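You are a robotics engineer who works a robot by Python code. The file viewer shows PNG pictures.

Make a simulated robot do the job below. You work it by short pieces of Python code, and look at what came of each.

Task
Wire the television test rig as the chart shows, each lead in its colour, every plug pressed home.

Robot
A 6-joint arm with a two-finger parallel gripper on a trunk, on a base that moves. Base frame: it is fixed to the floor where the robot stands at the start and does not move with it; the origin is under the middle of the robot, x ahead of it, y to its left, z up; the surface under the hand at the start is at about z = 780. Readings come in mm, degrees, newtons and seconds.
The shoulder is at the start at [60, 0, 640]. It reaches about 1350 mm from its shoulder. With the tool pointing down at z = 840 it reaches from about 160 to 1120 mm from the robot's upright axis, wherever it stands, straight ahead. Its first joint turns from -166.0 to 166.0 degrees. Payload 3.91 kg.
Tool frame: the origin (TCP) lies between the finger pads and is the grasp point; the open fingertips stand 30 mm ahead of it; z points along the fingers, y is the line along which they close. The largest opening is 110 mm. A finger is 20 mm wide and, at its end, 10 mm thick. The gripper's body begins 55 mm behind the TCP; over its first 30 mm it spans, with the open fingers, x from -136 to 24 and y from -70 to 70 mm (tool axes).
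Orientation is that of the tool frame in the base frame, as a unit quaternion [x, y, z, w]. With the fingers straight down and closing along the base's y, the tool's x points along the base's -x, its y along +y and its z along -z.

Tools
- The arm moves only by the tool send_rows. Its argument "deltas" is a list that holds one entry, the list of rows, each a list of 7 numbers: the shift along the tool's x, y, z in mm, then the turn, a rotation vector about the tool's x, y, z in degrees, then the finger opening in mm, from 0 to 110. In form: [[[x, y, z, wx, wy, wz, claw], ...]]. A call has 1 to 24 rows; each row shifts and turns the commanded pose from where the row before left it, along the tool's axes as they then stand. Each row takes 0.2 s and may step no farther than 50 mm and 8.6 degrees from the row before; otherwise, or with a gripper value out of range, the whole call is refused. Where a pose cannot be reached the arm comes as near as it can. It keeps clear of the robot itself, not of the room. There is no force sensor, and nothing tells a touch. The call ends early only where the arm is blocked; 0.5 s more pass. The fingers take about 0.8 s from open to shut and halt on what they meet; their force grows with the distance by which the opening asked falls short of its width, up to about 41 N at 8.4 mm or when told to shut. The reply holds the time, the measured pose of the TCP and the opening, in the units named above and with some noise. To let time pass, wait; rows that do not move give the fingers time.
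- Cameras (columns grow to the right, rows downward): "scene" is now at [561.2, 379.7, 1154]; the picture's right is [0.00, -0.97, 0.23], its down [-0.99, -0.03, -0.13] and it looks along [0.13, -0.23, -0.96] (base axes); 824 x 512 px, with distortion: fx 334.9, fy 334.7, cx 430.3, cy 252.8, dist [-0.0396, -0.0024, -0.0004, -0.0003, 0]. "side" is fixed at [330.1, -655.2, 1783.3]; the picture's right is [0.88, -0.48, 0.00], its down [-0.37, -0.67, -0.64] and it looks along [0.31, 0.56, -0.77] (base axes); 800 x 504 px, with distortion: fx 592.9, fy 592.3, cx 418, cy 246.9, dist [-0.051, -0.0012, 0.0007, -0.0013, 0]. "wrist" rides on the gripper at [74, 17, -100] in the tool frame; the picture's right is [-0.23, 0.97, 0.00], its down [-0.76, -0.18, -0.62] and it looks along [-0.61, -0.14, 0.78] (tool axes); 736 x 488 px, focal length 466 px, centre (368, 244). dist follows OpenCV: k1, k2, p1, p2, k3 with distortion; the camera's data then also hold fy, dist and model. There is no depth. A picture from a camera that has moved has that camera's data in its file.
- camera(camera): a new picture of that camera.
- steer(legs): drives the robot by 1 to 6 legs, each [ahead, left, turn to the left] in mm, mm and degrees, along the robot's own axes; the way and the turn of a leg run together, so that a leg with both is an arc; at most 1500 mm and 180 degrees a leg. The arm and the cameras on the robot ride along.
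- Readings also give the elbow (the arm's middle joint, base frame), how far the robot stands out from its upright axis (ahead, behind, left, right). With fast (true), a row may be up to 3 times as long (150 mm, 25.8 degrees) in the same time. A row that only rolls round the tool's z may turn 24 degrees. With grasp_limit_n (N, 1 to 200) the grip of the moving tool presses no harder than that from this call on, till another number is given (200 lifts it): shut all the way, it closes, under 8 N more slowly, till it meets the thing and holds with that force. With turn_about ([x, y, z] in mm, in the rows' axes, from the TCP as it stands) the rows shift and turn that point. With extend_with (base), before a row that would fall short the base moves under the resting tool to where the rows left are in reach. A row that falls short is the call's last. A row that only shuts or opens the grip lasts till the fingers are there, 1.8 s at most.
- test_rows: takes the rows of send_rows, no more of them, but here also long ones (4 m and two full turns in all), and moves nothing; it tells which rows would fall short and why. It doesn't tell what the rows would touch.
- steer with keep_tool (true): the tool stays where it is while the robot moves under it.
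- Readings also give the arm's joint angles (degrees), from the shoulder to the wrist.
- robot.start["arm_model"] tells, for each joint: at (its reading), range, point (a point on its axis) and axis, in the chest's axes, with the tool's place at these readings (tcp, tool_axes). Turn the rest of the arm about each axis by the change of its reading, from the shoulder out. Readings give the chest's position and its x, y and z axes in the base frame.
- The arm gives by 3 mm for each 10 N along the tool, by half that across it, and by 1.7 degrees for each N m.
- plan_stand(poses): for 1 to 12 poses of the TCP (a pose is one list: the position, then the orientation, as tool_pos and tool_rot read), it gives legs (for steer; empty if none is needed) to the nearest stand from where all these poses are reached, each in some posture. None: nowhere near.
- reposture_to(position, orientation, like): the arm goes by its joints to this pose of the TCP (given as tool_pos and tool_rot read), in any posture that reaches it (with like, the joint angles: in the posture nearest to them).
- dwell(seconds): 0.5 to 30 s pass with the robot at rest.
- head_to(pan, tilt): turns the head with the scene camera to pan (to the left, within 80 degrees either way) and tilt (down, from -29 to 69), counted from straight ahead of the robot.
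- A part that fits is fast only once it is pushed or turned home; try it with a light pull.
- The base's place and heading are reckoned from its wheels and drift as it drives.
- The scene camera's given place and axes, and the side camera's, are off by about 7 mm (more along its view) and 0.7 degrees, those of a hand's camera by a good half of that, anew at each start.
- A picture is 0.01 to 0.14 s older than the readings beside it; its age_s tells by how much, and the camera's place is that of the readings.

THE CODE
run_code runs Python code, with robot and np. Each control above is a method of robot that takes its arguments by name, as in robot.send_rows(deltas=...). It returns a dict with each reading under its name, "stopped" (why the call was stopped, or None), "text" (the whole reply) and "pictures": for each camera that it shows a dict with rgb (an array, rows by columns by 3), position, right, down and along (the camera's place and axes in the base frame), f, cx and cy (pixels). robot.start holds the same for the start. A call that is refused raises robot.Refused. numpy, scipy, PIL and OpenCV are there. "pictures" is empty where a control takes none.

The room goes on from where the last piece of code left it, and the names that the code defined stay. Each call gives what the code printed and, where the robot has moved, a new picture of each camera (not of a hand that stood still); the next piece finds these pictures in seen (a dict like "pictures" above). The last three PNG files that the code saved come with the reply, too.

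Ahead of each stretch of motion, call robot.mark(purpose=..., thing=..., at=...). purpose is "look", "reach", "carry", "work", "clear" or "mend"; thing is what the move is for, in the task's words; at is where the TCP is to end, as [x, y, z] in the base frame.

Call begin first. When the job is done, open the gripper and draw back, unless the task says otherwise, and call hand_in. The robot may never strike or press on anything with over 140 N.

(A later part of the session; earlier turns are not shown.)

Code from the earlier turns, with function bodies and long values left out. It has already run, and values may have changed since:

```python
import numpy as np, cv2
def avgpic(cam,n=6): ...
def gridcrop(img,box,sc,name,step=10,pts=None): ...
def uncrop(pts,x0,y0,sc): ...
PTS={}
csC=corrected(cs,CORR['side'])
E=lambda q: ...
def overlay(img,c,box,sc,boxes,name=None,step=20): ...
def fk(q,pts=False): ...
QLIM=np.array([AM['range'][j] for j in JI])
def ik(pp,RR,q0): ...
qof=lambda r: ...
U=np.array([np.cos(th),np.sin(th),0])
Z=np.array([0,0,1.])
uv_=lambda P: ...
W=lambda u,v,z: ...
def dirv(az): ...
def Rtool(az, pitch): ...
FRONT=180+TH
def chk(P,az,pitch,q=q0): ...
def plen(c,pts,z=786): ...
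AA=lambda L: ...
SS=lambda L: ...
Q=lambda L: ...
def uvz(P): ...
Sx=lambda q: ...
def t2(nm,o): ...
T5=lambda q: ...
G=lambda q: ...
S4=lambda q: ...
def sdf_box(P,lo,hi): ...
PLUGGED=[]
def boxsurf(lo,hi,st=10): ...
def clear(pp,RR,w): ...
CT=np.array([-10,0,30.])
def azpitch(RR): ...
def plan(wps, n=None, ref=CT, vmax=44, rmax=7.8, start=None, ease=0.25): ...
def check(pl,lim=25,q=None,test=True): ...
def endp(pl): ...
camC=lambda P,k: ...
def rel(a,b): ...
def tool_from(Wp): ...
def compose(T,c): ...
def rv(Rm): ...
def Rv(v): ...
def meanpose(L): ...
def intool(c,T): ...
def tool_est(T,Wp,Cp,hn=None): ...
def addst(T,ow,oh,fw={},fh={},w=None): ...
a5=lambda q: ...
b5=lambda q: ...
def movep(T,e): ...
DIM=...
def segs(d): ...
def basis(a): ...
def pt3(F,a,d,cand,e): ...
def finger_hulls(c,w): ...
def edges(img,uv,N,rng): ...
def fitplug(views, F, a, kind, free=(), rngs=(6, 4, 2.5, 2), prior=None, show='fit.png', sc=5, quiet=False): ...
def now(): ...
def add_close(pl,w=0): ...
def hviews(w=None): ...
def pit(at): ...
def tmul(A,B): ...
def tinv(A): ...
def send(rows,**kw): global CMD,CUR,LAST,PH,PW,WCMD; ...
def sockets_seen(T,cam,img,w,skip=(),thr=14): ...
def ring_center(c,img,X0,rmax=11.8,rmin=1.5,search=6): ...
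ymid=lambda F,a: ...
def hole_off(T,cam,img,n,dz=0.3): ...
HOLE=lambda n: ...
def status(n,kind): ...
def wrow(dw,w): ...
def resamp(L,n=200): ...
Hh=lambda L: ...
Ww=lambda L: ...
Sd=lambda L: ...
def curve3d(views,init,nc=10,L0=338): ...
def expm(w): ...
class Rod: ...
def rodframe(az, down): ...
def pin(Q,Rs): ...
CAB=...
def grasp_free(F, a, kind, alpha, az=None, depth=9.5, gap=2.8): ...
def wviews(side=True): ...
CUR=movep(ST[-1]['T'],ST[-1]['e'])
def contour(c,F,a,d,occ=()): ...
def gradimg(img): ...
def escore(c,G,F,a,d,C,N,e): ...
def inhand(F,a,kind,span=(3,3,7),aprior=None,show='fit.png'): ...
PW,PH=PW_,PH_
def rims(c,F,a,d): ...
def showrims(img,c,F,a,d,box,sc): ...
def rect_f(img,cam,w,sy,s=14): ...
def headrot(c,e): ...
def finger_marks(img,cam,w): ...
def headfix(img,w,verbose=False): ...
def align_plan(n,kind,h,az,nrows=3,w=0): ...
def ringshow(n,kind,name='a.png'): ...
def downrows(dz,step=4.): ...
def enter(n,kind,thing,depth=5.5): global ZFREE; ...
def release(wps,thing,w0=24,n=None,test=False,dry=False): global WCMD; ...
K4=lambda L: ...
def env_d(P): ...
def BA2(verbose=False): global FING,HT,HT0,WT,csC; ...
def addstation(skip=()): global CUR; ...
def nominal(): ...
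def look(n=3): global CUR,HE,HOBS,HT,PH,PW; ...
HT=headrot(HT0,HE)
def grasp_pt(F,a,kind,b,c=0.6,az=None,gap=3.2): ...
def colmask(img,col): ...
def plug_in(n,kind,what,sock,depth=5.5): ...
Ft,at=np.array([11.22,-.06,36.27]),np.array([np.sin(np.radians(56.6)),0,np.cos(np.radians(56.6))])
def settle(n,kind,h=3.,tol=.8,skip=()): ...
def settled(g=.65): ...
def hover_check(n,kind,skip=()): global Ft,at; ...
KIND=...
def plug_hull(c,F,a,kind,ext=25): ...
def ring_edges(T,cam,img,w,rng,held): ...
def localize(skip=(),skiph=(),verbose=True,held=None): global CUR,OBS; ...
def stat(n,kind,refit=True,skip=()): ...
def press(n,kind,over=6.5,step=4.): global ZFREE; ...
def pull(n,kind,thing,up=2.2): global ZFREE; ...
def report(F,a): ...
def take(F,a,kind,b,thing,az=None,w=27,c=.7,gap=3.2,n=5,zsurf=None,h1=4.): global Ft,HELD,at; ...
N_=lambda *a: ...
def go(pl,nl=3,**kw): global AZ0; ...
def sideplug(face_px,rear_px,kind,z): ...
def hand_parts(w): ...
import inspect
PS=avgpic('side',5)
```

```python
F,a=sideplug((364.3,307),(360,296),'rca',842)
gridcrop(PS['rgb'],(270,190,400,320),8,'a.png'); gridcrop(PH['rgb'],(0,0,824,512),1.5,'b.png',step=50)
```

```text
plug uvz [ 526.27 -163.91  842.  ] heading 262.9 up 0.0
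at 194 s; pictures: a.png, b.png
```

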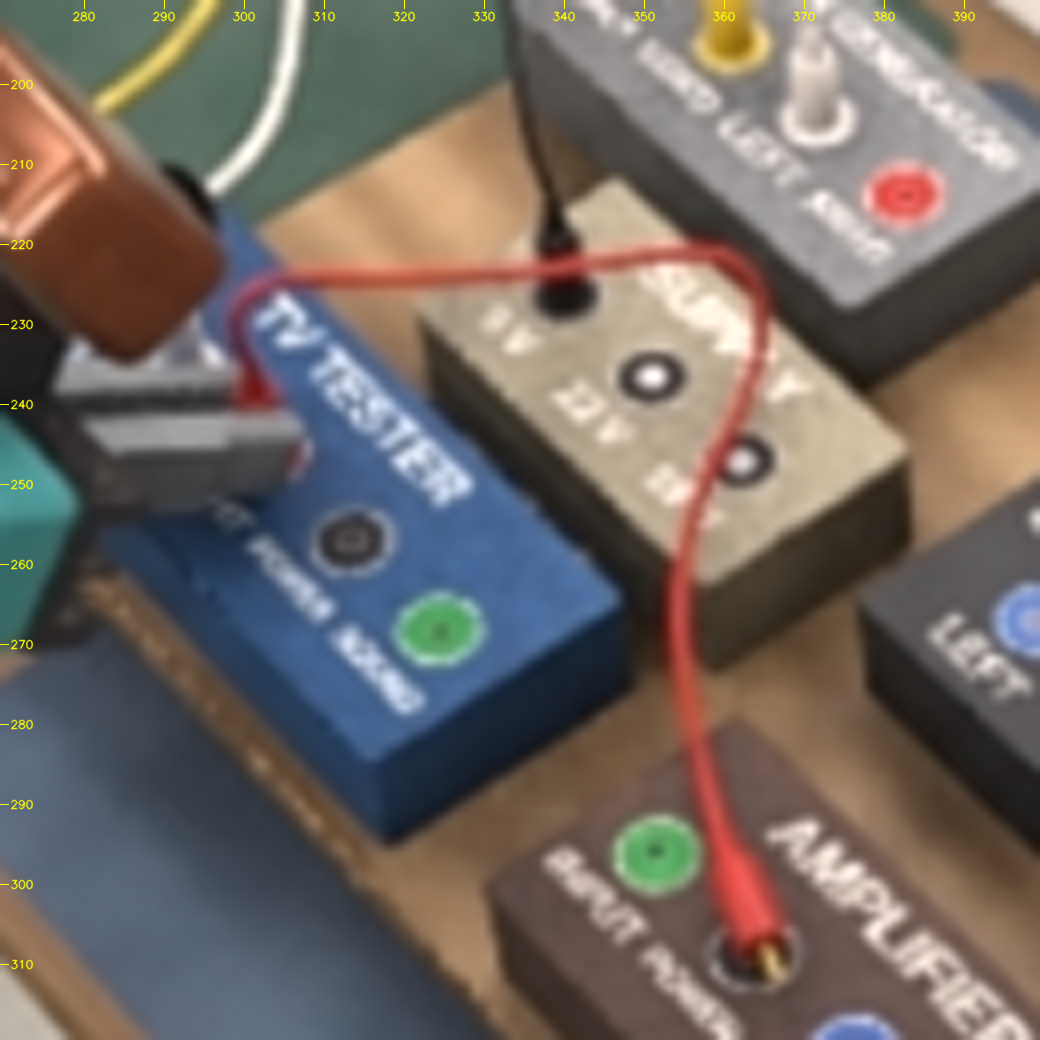

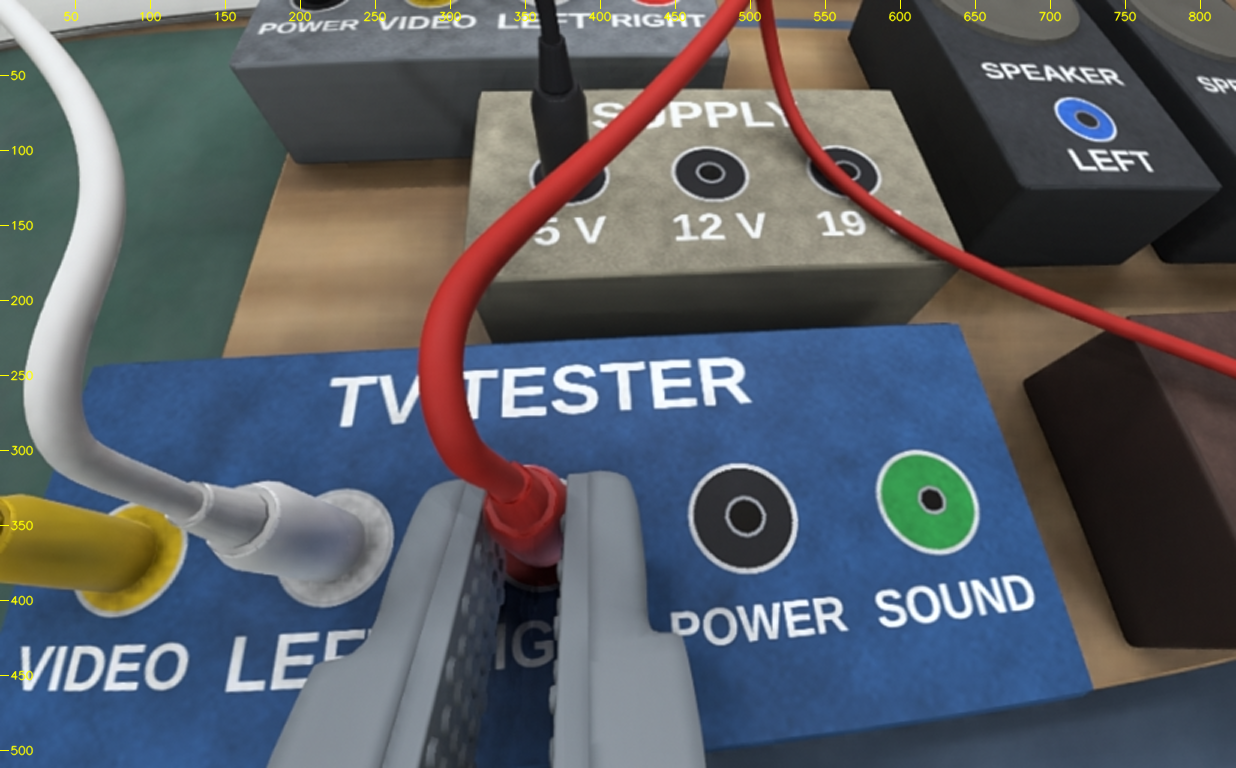

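```python
Ls=uncrop([(248,370),(238,325),(275,283),(400,277),(560,267),(700,250),(752,275),(758,350),(720,460),(683,570),(682,680),(705,790),(720,840)],270,190,8)
Lh1=uncrop([(505,487),(460,450),(440,370),(470,275),(560,185),(650,105),(735,5)],0,0,1.5)
Lh2=uncrop([(768,5),(780,85),(820,155),(900,228),(1000,280),(1120,328),(1230,368)],0,0,1.5)
init=[W(525,45,872),W(535,45,895),W(570,25,895),W(610,-5,890),W(610,-30,870),W(580,-55,855),W(555,-90,845),F-a*36]
cH=compose(CUR,HT)
X,e=curve3d([(csC,Ls),(cH,Lh1),(cH,Lh2)],init,nc=12,L0=300); print(e); print(np.round([uv_(p) for p in X[::7]]), np.linalg.norm(np.diff(X,axis=0),axis=1).sum())
CAB['red']=X[:85]
P0=CUR[0]+CUR[1]@CT
for azz in (263,275,282):
    C,az,_,_=grasp_pt(F,a,'rca',35,az=azz); Rm=Rtool(az,35); o=clear(C-Rm@CT,Rm,26); print(azz,{k:round(v,1) for k,v in o.items() if v<25})
```

```text
0.4490647376085728
[[ 525.   44.  872.]
 [ 534.   44.  897.]
 [ 552.   33.  896.]
 [ 571.   19.  894.]
 [ 591.    9.  890.]
 [ 613.    2.  884.]
 [ 633.   -8.  879.]
 [ 641.  -16.  858.]
 [ 630.  -26.  842.]
 [ 610.  -38.  837.]
 [ 591.  -52.  837.]
 [ 575.  -67.  839.]
 [ 561.  -86.  842.]
 [ 550. -107.  842.]
 [ 540. -127.  842.]] 334.12962543646677
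263 {('finger', 'am'): np.float64(0.6), ('head', 'su'): np.float64(15.2), ('head', 'tv'): np.float64(11.7), ('head', 'cab_red'): np.float64(9.7), ('bracket', 'cab_red'): np.float64(4.1)}
275 {('finger', 'am'): np.float64(0.6), ('head', 'su'): np.float64(16.7), ('head', 'tv'): np.float64(11.7), ('head', 'cab_red'): np.float64(10.2), ('bracket', 'plug_tvR'): np.float64(23.8), ('bracket', 'cab_red'): np.float64(2.2)}
282 {('finger', 'am'): np.float64(0.6), ('head', 'su'): np.float64(19.5), ('head', 'tv'): np.float64(11.7), ('head', 'cab_red'): np.float64(13.6), ('bracket', 'plug_tvR'): np.float64(23.3), ('bracket', 'cab_red'): np.float64(5.4)}
at 194 s; pictures: none, as the robot has not moved
```

```python
C,az,_,_=grasp_pt(F,a,'rca',36,az=268)
wps=[(P0-42*U+27*Z,FRONT,-54,24),(W(470,-25,930),205,-36,30),(W(500,-120,925),240,5,30),(C+Z*42,az,36,30)]
pl=release(wps,"",n=23,dry=True,w0=22)
```

```text
rows 24 max step 30.9 7.3 qmin [-26. -35. 114. -48.  13. -66.] qmax [  4.  -6. 144.  18.  83.  54.] dq [ 8.  3.  4. 26. 10. 31.] OK
  near: {('finger', 'plug_tvR'): (np.float64(1.8), 2), ('finger', 'tv'): (np.float64(3.0), 0), ('finger', 'plug_tvL'): (np.float64(7.0), 2), ('finger', 'cab_red'): (np.float64(12.2), 0), ('finger', 'cab_white'): (np.float64(17.0), 0), ('head', 'cab_red'): (np.float64(24.0), 23)}
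at 194 s; pictures: none, as the robot has not moved
```

```python
wps=[(P0-42*U+27*Z,FRONT,-52,24),(W(468,5,925),200,-30,30),(W(497,-110,928),238,6,30),(C+Z*42,az,36,30)]
pl=release(wps,"",n=23,dry=True,w0=22)
robot.mark(purpose="reach",thing="red lead's second plug",at=endp(pl)); go(pl); localize()
F,a,_=fitplug(wviews(),F,a,'rca',rngs=(9,6,4,2.5,2)); report(F,a)
```

```text
rows 24 max step 24.5 7.3 qmin [-26. -34. 114. -48.  13. -66.] qmax [ -0.  -6. 144.   8.  84.  54.] dq [ 4.  3.  4. 14.  9. 17.] OK
  near: {('finger', 'plug_tvR'): (np.float64(2.5), 2), ('finger', 'tv'): (np.float64(3.0), 0), ('finger', 'plug_tvL'): (np.float64(7.4), 0), ('finger', 'cab_red'): (np.float64(12.2), 0), ('finger', 'cab_white'): (np.float64(17.0), 0), ('head', 'cab_red'): (np.float64(24.0), 23)}
t 199.5 pos [551.9  -20.09 908.59] err [0.41 0.94 0.34] vs cmd [-1.42  1.59  0.65] rot err [-0.17 -0.11 -0.04] w 29.6 q [-11.5  -6.7 118.2 -35.6  80.1 -66.4]
loc [-0.47  0.23  0.53  0.1   0.04  0.06] pts [130, 186] med px 0.32 inl 0.84 bias [-0.4  0. ] ['amI', 'amL', 'amP', 'amR', 'spL', 'spR']
fit F [548.74 -52.88 840.91] axis [-0.13 -0.99 -0.01] n [107, 132] med res px 0.19 {}
plug uvz [ 525.42 -166.86  840.91] heading 262.3 up -0.3
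at 200 s; pictures: scene, wrist, side, fit.png
```

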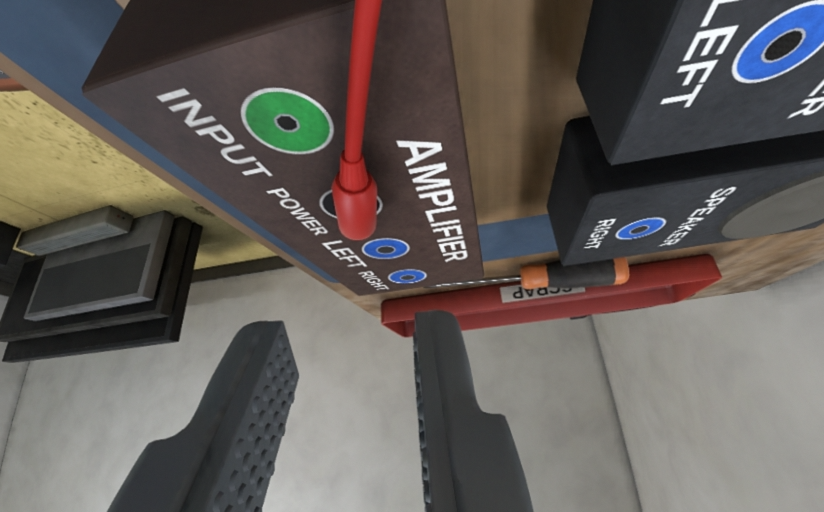

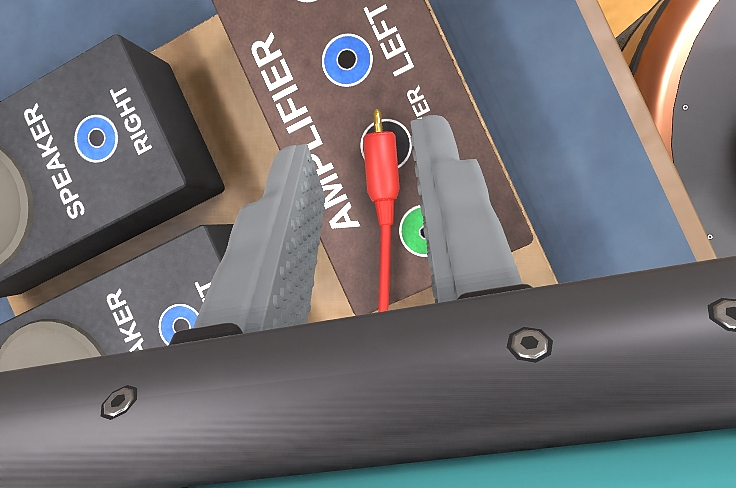

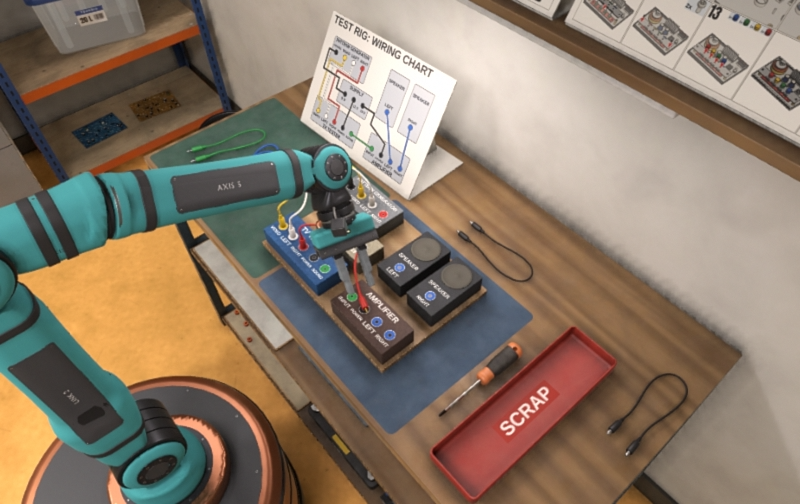

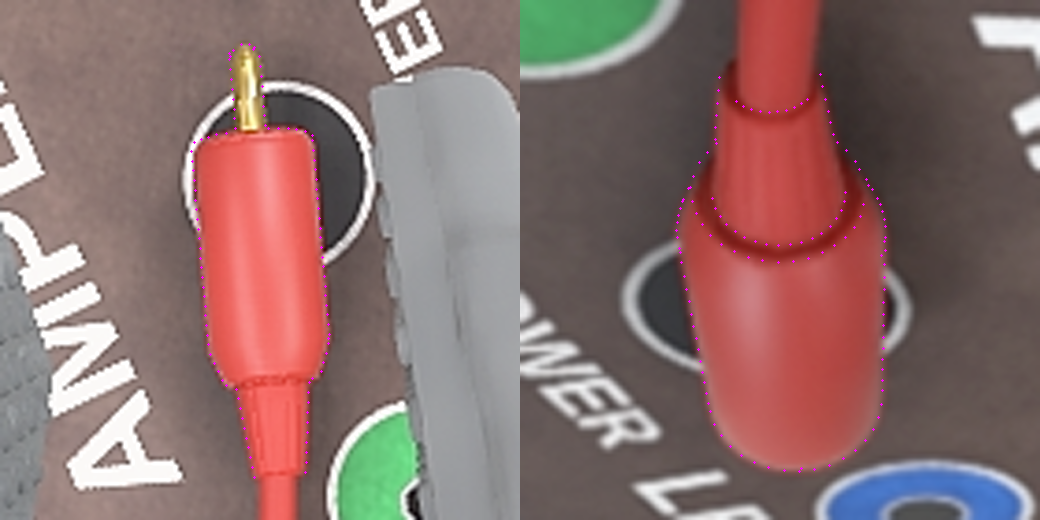

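```python
take(F,a,'rca',36,"red lead's second plug",az=266,w=27,c=0.3)
```

```text
rows 5 max step 10.7 0.5 qmin [-12.  -6. 118. -36.  77. -66.] qmax [-11.  -5. 121. -36.  80. -63.] dq [0. 0. 1. 0. 1. 1.] OK
  near: {('bracket', 'cab_red'): (np.float64(1.6), 4), ('finger', 'am'): (np.float64(3.3), 4), ('head', 'cab_red'): (np.float64(10.3), 3)}
t 201.0 pos [553.13 -24.84 866.55] err [ 1.27 -0.7  -2.37] vs cmd [-0.75  0.48 -0.96] rot err [ 0.11  0.07 -0.  ] w 27.5 q [-10.7  -4.8 121.  -35.6  77.  -63. ]
seen shift [-0.05  0.36 -0.26]
last step [-1.23  1.   -1.87]
grid [ 9.37  0.   37.16] 53.7 1.51 refined [ 9.46 -0.31 37.34] 53.6 yaw -0.8
w 10.4 corner gap 3.9 depth 5.6
at 202 s; pictures: scene, wrist, side, fit2.png, fit.png
```

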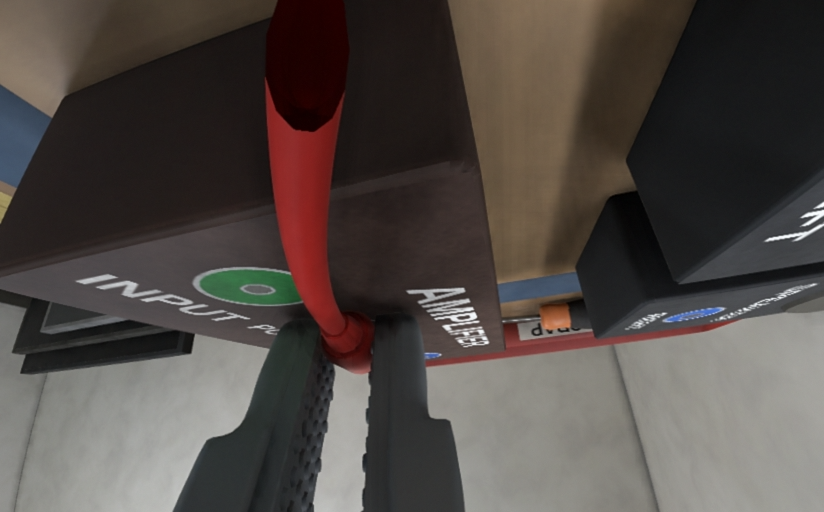

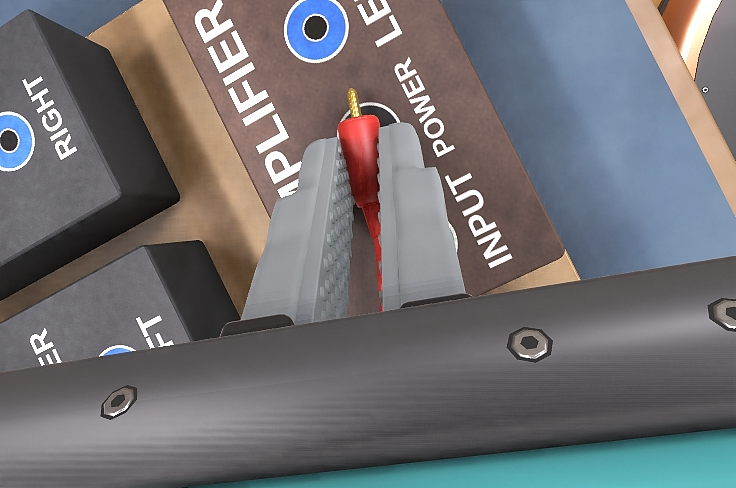

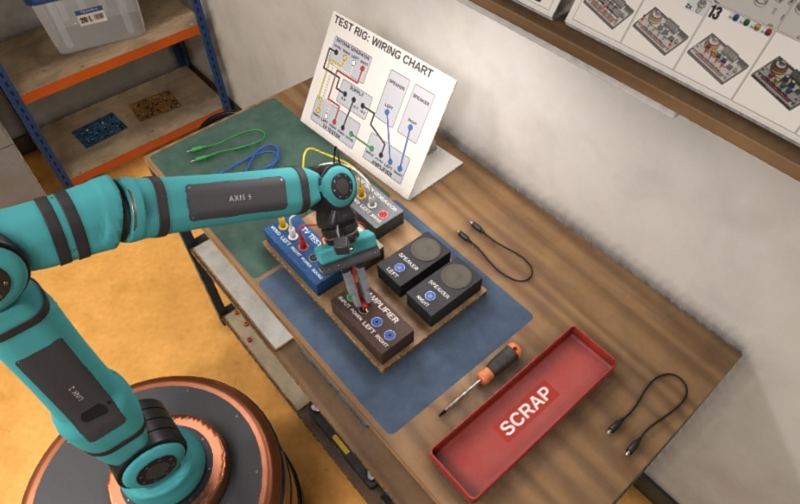

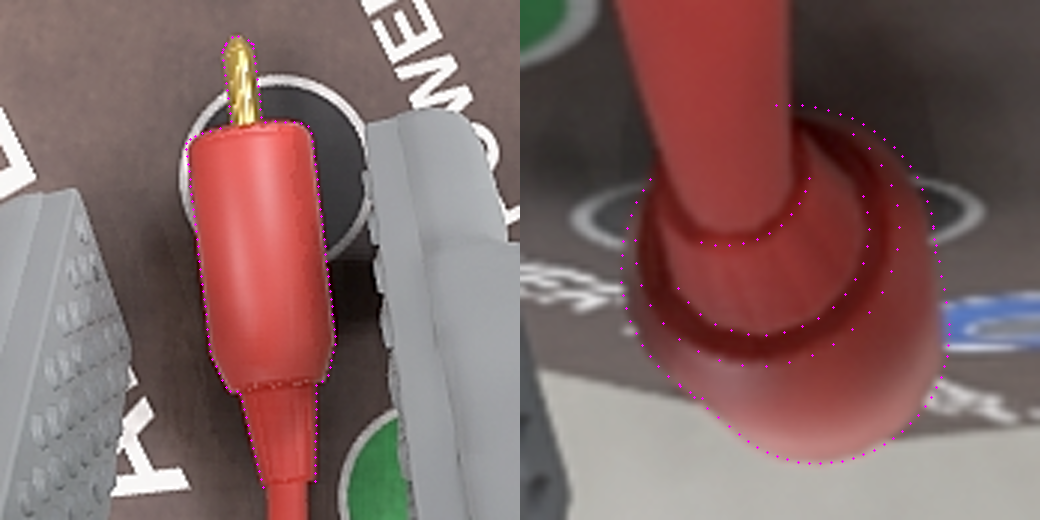

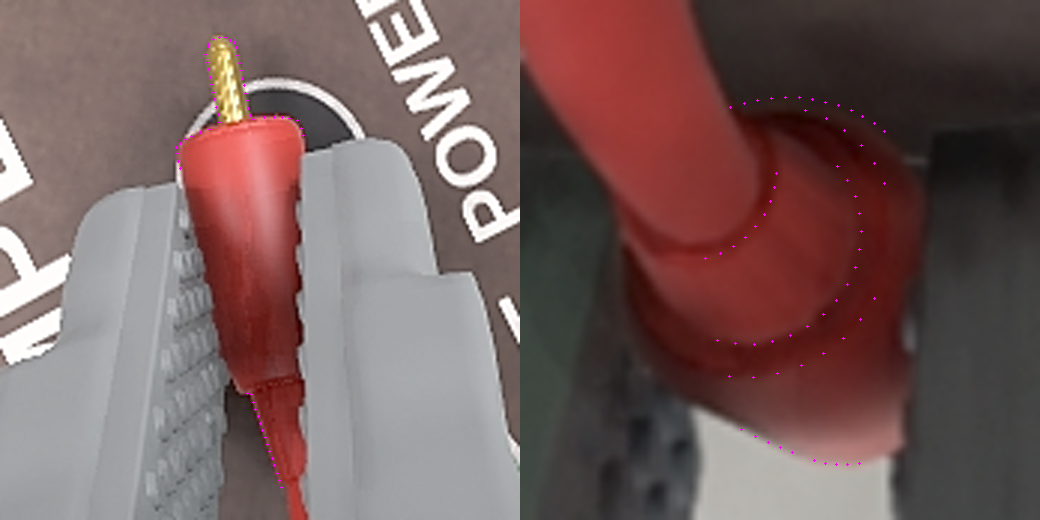

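```python
pt_=pit(at); del CAB['red']
hov=HOLE('pgR')+Z*(DIM['rca']['lp']+6.5)
wps=[(W(528,-160,890),268,19,0),(W(558,-105,965),273,-21,0),(W(622,-15,1003),279,-49,0),(W(696,8,945),280,pt_,0),(W(707,7,890),280,pt_,0),(hov,280,pt_,0)]
pl=plan(wps,ref=Ft,n=24,start=nominal(),ease=.25); check(pl,test=False,lim=20)
robot.mark(purpose="carry",thing="red lead, second plug to the generator's RIGHT socket",at=endp(pl)); go(pl)
hover_check('pgR','rca')
```

```text
rows 24 max step 37.4 6.6 qmin [ -11.   -9.  101.  -35.   76. -119.] qmax [  8.  11. 121.  52.  93. -63.] dq [2. 3. 2. 7. 2. 5.] OK
  near: {('finger', 'am'): (np.float64(3.8), 0), ('head', 'tv'): (np.float64(14.2), 0), ('head', 'su'): (np.float64(18.4), 0)}
t 206.9 pos [694.95 131.56 881.78] err [-0.47  1.4  -0.16] vs cmd [-2.07  0.6   1.24] rot err [0.1  0.11 0.04] w 10.8 q [   2.7   10.5  106.7   52.3   83.5 -119.3]
grid [ 9.49 -0.31 36.88] 54.6 1.66 refined [ 9.62 -0.04 36.93] 54.6 yaw -0.4
loc [ 0.49 -0.26 -0.16  0.3   0.15  0.22] pts [95, 121] med px 0.31 inl 0.8 bias [-0.3  -0.34] ['pgL', 'pgP', 'pgR', 'pgV', 's12', 's5']
tip-hole uvz [-0.19  0.84  6.48] face [-0.22  0.93 16.68] lean deg [ 0.16 -0.51]
at 207 s; pictures: scene, wrist, side, fit.png, a.png
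```

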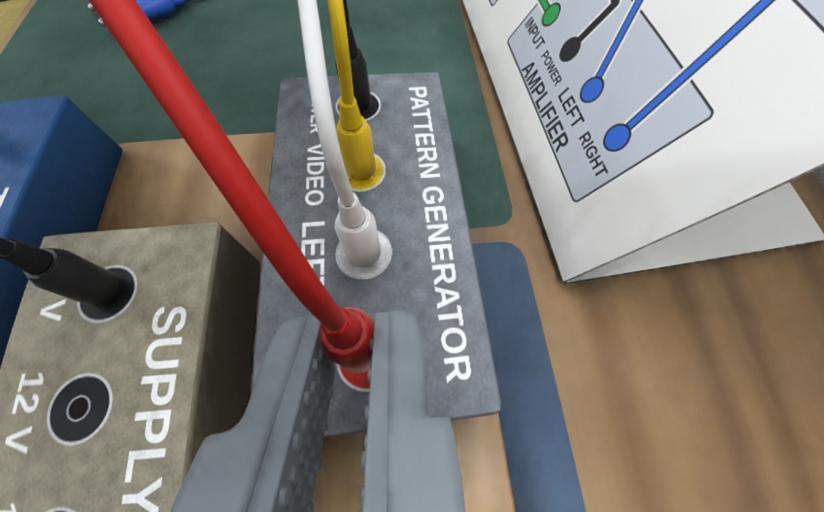

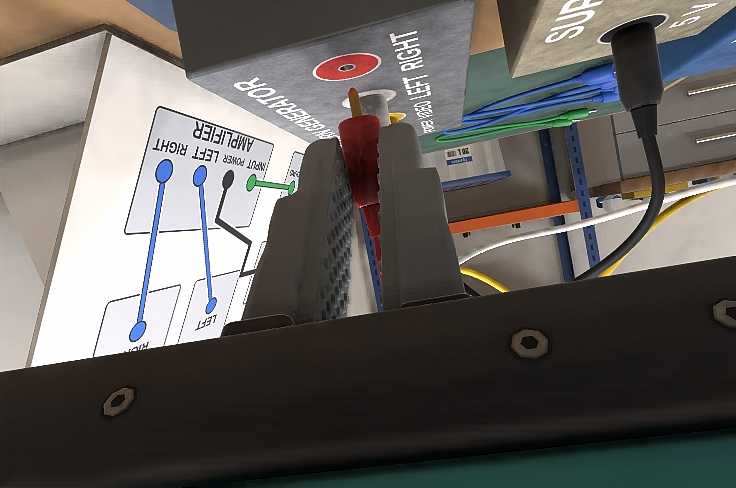

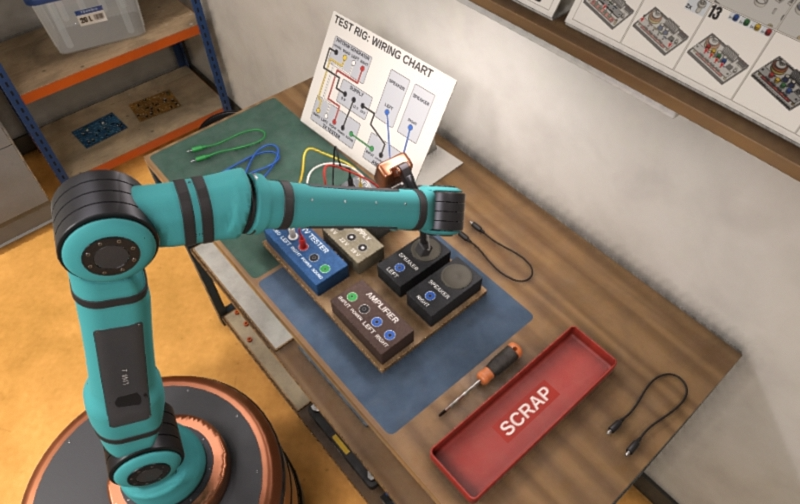

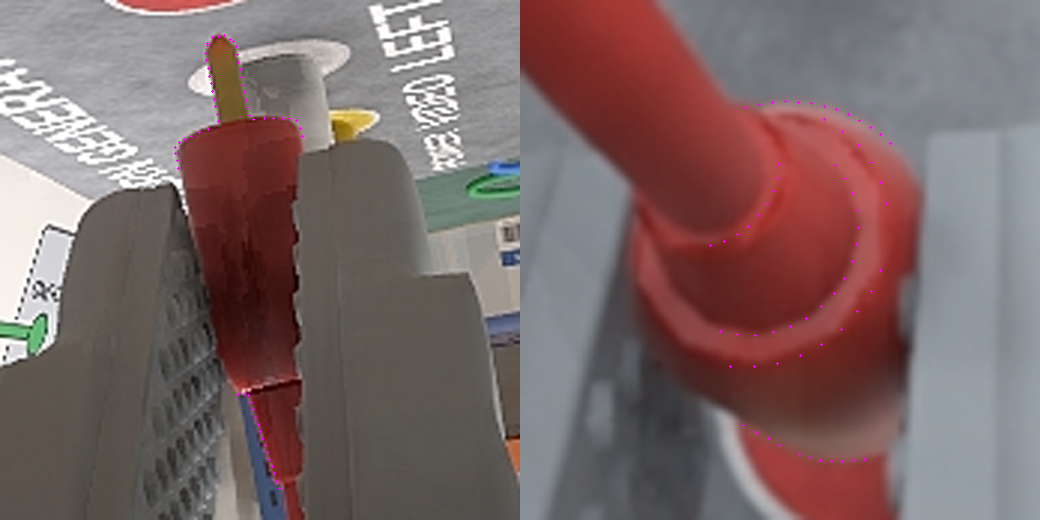

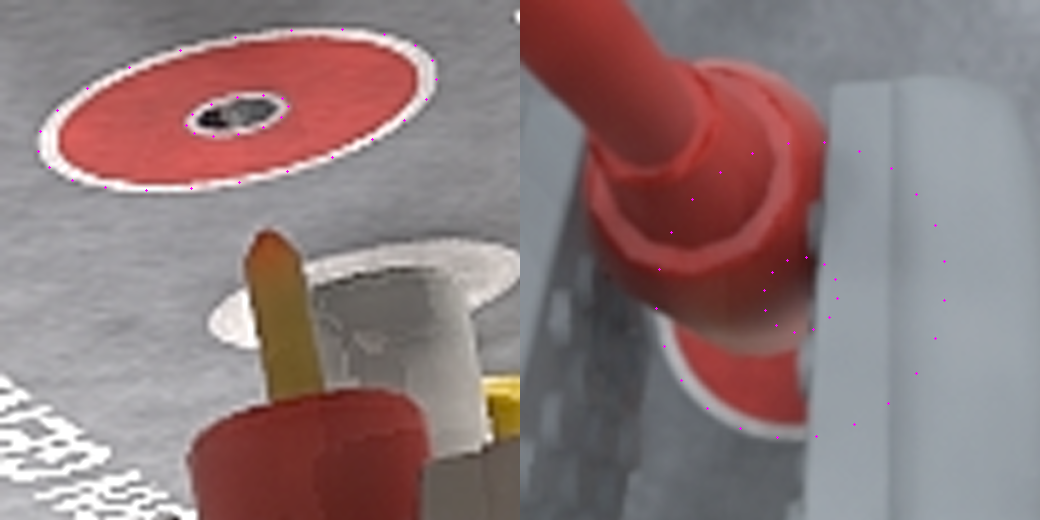

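```python
ok=plug_in('pgR','rca','red',"the generator's RIGHT socket")
```

```text
tip-hole uvz [-0.19  0.84  6.48] face [-0.22  0.93 16.68] lean deg [ 0.16 -0.51]
tip-hole uvz [ 0.13 -0.3   3.08] face [ 0.12 -0.21 13.28] lean deg [ 0.09 -0.52]
tip-hole uvz [ 0.13 -0.3   3.08] face [ 0.12 -0.21 13.28] lean deg [ 0.09 -0.52]
  grip shift [0.1 0.  0.1] turn 0.2
tip-hole uvz [-0.05 -0.11 -3.32] face [-0.1  -0.08  6.88] lean deg [ 0.3  -0.19]
  give 2.2
  grip shift [ 0.1 -0.   0.1] turn 0.1
tip-hole uvz [ 0.03 -0.03 -9.81] face [-0.04 -0.07  0.39] lean deg [0.42 0.23]
  give 6.9
  grip shift [ 0.   0.1 -0. ] turn 0.2
tip-hole uvz [ 0.01 -0.1  -9.74] face [-0.02 -0.01  0.46] lean deg [ 0.16 -0.52]
  give -1.7
HOME
at 210 s; pictures: scene, wrist, side, a.png
```

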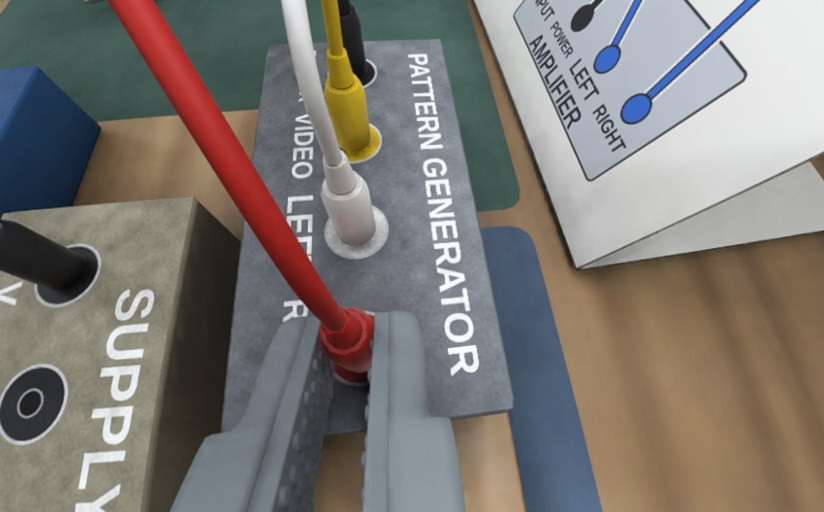

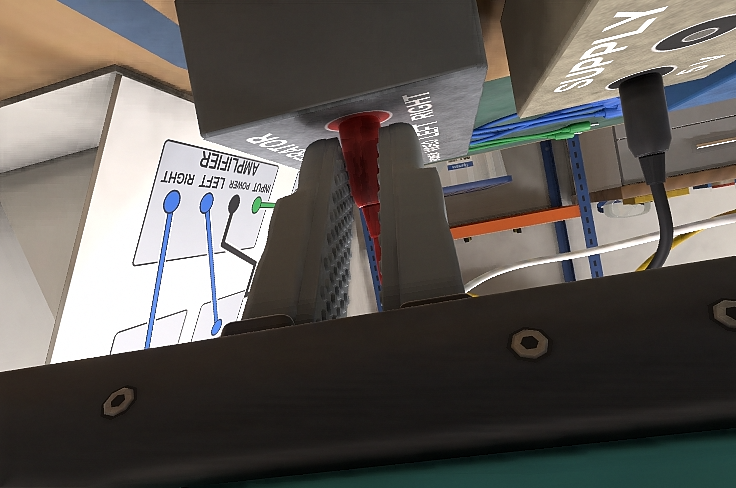

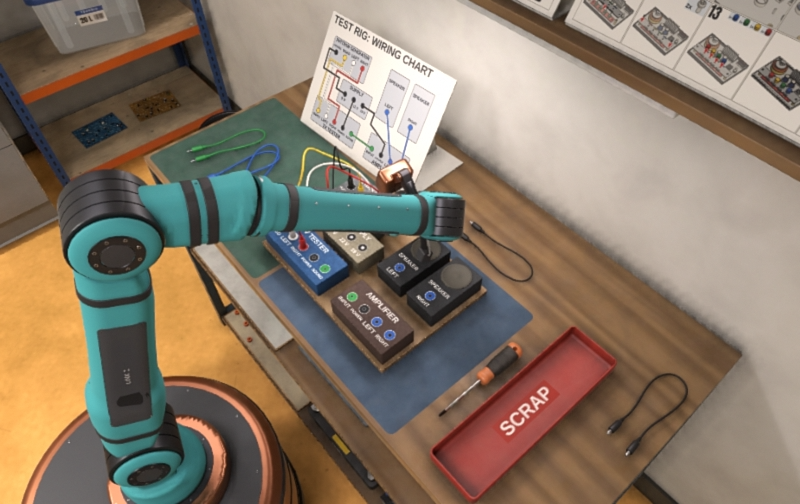

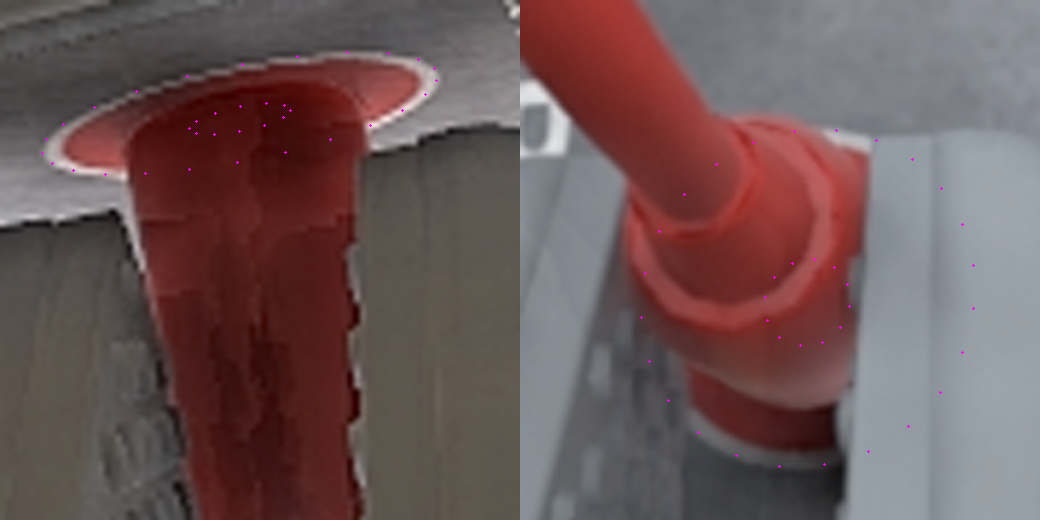

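```python
PLUGGED.append('pgR'); HELD=None
CAB['red']=resamp([W(525,45,872),W(526,46,905),W(540,55,945),W(575,60,970),W(615,52,975),W(655,36,958),W(690,17,922),W(706,8,890),W(708,7,872)],60)
print(QLIM)
gridcrop(PS['rgb'],(440,205,545,295),9,'a.png')
F,a=sideplug((458.8,232),(467,239),'dc',786.3)
C,az,_,_=grasp_pt(F,a,'dc',36); az-=360*(az>300); print(C,az)
P0=CUR[0]+CUR[1]@CT; h=dirv(280)
wps=[(P0+h*50+28*Z,278,-53,30),(W(735,-110,925),243,-32,30),(W(785,-175,920),190,-3,30),(W(820,-160,885),138,23,30),(C+Z*43,az,36,30)]
pl=release(wps,"",n=36,dry=True,w0=22)
```

```text
[[-164.  164.]
 [ -84.  118.]
 [   2.  147.]
 [-164.  164.]
 [-115.  115.]
 [-172.  172.]]
plug uvz [ 828.91 -117.67  786.3 ] heading 101.5 up -0.0
[839.01  39.92 780.6 ] 101.49910639146509
rows 37 max step 22.5 7.6 qmin [   0.    4.   75.   -0.   62. -121.] qmax [  9.  25. 107.  53.  97.  64.] dq [ 1.  2.  3.  6.  4. 10.] OK
  near: {('finger', 'plug_pgR'): (np.float64(2.6), 0), ('finger', 'pg'): (np.float64(4.1), 0), ('wcam', 'sl'): (np.float64(10.5), 0), ('finger', 'cab_red'): (np.float64(12.3), 0), ('wcam', 'sr'): (np.float64(17.3), 2), ('head', 'cab_red'): (np.float64(23.2), 0)}
at 210 s; pictures: a.png
```

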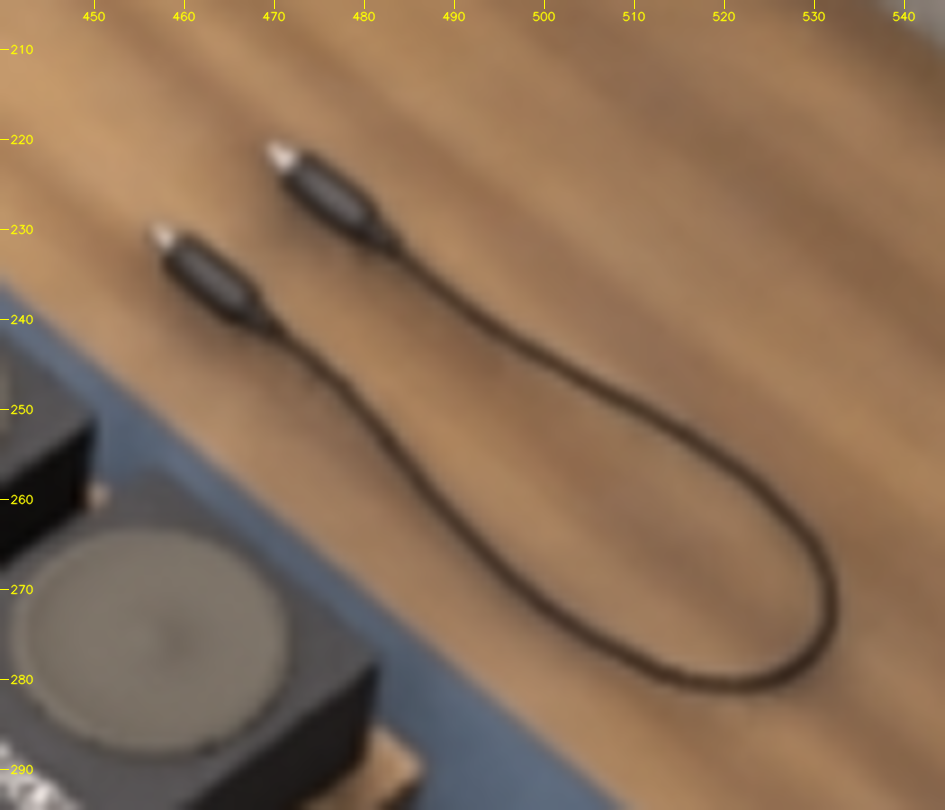

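```python
pl=release(wps[:3],"",n=19,dry=True,w0=22)
robot.mark(purpose="clear",thing="red lead, plug in the generator's RIGHT socket",at=endp(pl)); go(pl,1)
pl=plan(wps[3:],n=17,start=nominal()); check(pl,test=False)
robot.mark(purpose="reach",thing="second black lead's first plug",at=endp(pl)); go(pl); localize()
F,a,_=fitplug(wviews(),F,a,'dc',rngs=(9,6,4,2.5,2)); report(F,a)
```

```text
rows 20 max step 31.5 7.7 qmin [   1.    4.   88.    1.   62. -121.] qmax [  9.  13. 107.  53.  85. -11.] dq [ 2.  2.  2.  6.  4. 10.] OK
  near: {('finger', 'plug_pgR'): (np.float64(2.6), 0), ('finger', 'pg'): (np.float64(4.1), 0), ('wcam', 'sl'): (np.float64(10.5), 0), ('finger', 'cab_red'): (np.float64(12.3), 0), ('wcam', 'sr'): (np.float64(17.0), 1), ('head', 'cab_red'): (np.float64(23.2), 0)}
t 215.0 pos [792.44  -8.91 952.86] err [-0.42 -0.55  3.43] vs cmd [-0.84 -1.16  1.46] rot err [-0.1  -0.21 -0.33] w 29.8 q [  0.8  12.   88.    0.4  76.6 -10.5]
rows 17 max step 13.2 7.5 qmin [-0. 13. 75. -0. 77. -9.] qmax [ 6. 25. 87. 34. 97. 64.] dq [1. 2. 2. 4. 4. 6.] OK
  near: {}
t 218.9 pos [840.17  29.53 853.66] err [-0.75 -1.04 -0.09] vs cmd [-2.35 -1.84  1.31] rot err [ 0.01  0.15 -0.05] w 29.8 q [ 6.2 23.  87.  34.3 83.6 64.2]
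no rings seen
fit F [834.56  61.47 785.57] axis [-0.2   0.98 -0.01] n [104, 139] med res px 0.52 {}
plug uvz [ 828.88 -115.04  785.57] heading 101.4 up -0.5
at 219 s; pictures: scene, wrist, side, fit.png
```

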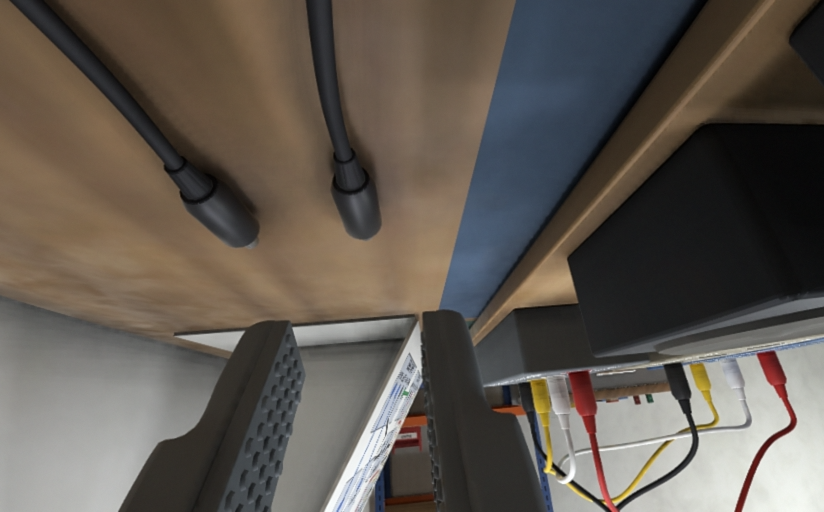

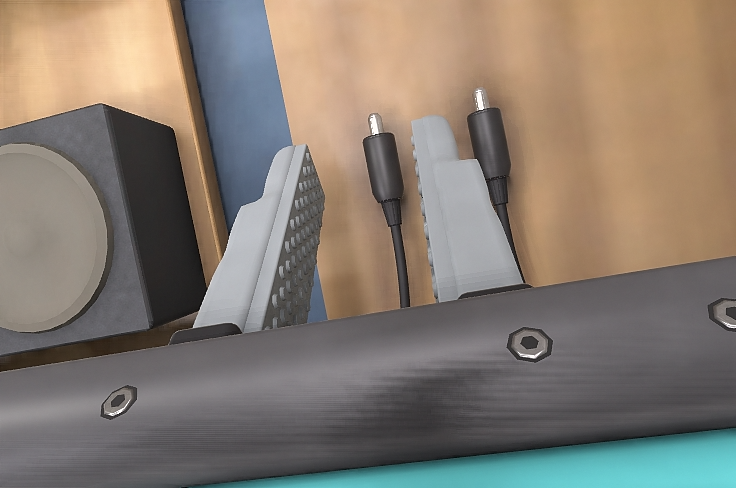

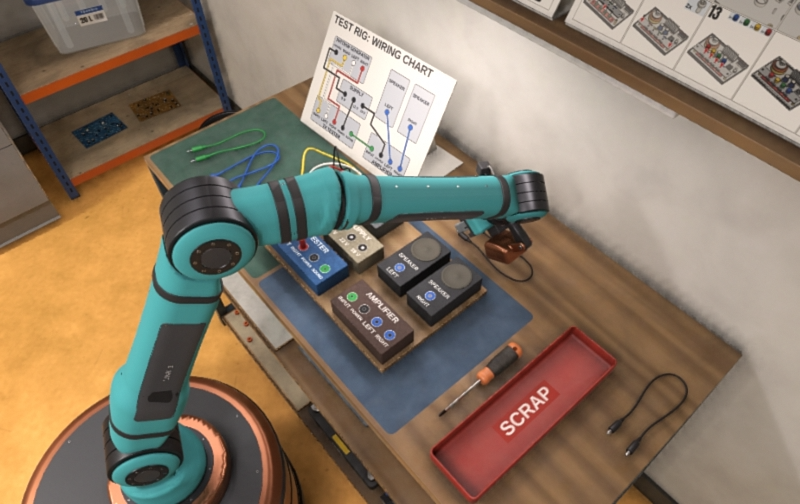

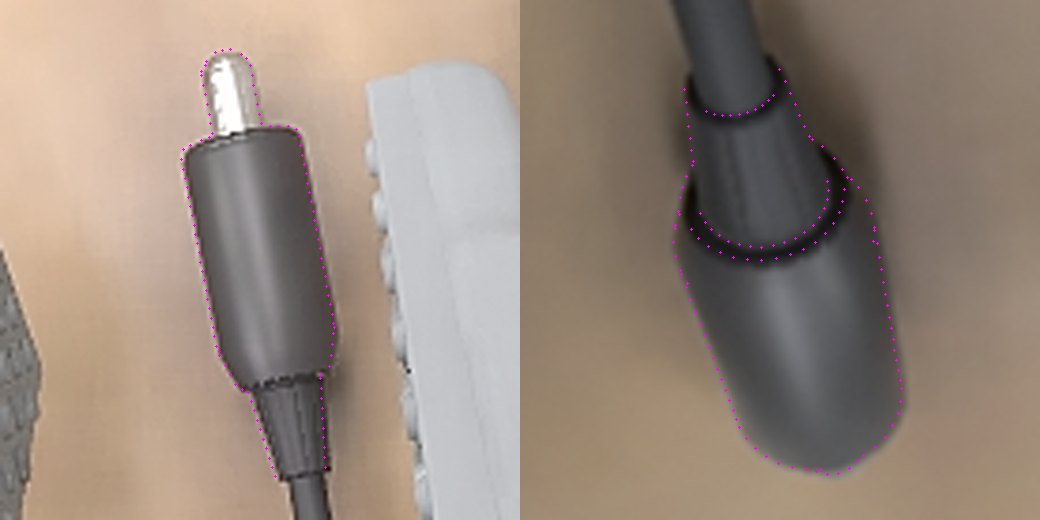

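```python
take(F,a,'dc',35,"second black lead's first plug",w=26,c=0.1)
```

```text
rows 5 max step 10.5 0.3 qmin [ 6. 24. 87. 34. 80. 63.] qmax [ 6. 24. 89. 34. 83. 64.] dq [0. 0. 1. 0. 1. 0.] OK
  near: {('finger', 'table'): (np.float64(3.5), 4)}
t 220.2 pos [839.41  33.63 814.27] err [-0.81  0.19  0.49] vs cmd [-3.04 -1.33  1.82] rot err [ 0.28 -0.22 -0.01] w 27.3 q [ 5.8 23.8 89.9 34.2 79.7 62.2]
seen shift [ 0.02 -0.05  0.97]
last step [ 0.79 -0.36 -3.76]
grid [ 8.87  0.   36.74] 54.5 1.52 refined [ 8.88 -0.07 36.94] 54.3 yaw 0.4
w 10.9 corner gap 3.1 depth 5.4
at 221 s; pictures: scene, wrist, side, fit2.png, fit.png
```

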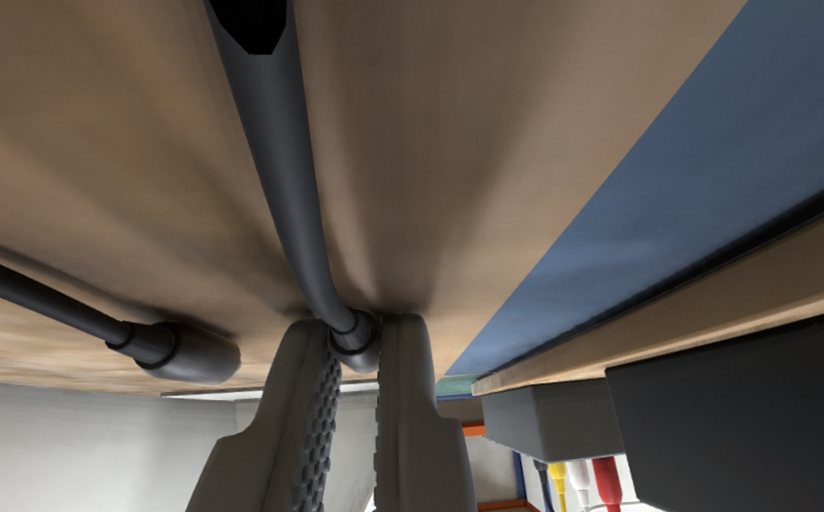

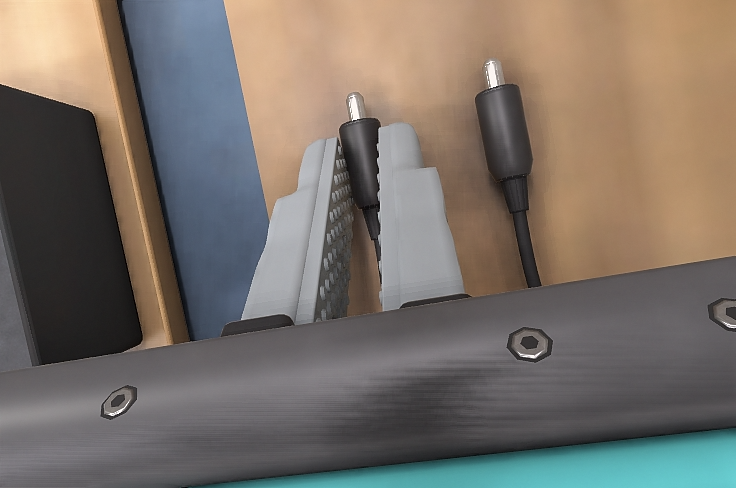

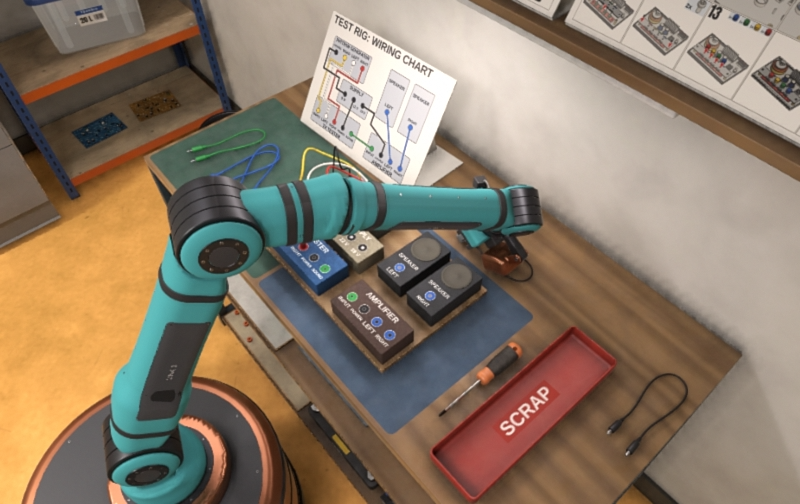

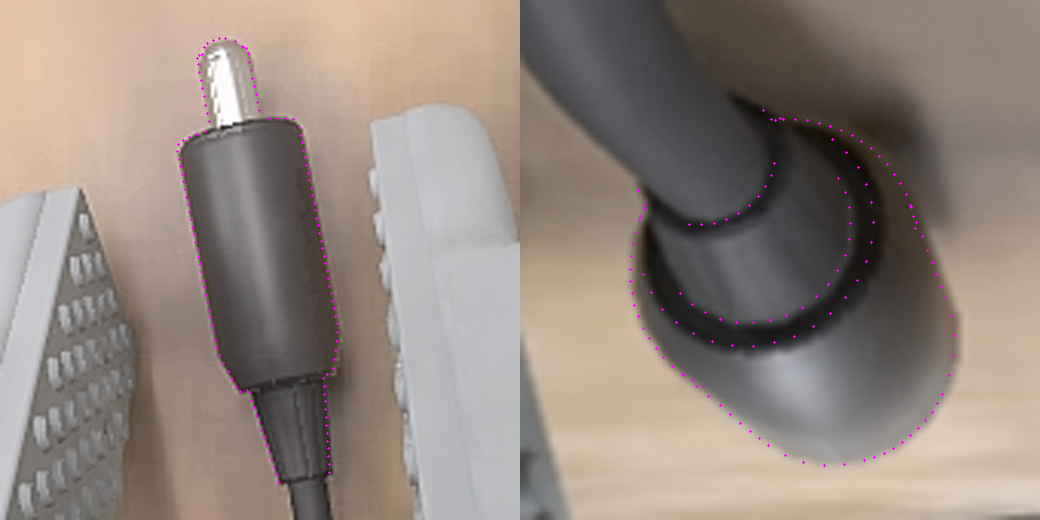

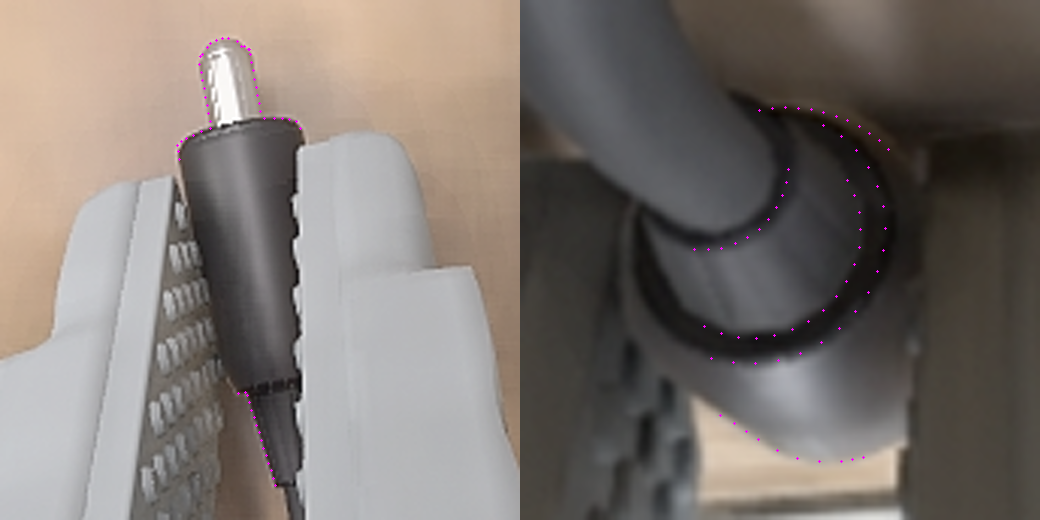

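```python
pt_=pit(at)
wps=[(W(829,-118,830),104,30,0),(W(828,-130,930),135,-3,0),(W(820,-155,1050),172,-38,0),(W(770,-190,1135),189,-52,0),(W(630,-228,1145),FRONT,pt_,0),(W(500,-244,1132),FRONT,pt_,0)]
pl=plan(wps,ref=Ft,n=24,start=nominal(),ease=.2); check(pl,test=False,lim=30)
if np.linalg.norm(np.array(pl['rows'])[:,:3],axis=1).max()<49.5 and np.linalg.norm(np.array(pl['rows'])[:,3:6],axis=1).max()<8.55:
    robot.mark(purpose="carry",thing="second black lead, first plug to the TV tester's POWER socket",at=endp(pl)); go(pl,1)
    PS=avgpic('side',1); gridcrop(PS['rgb'],(320,240,440,370),8,'a.png')
```

```text
rows 24 max step 51.6 9.1 qmin [ -6. -24.  78. -13.  41. -54.] qmax [ 30.  24. 111.  41.  86.  65.] dq [ 4.  4.  4. 13.  7. 17.] OK
  near: {('finger', 'table'): (np.float64(6.4), 0), ('head', 'table'): (np.float64(18.6), 0), ('body', 'sr'): (np.float64(26.5), 0)}
at 221 s; pictures: none, as the robot has not moved
```

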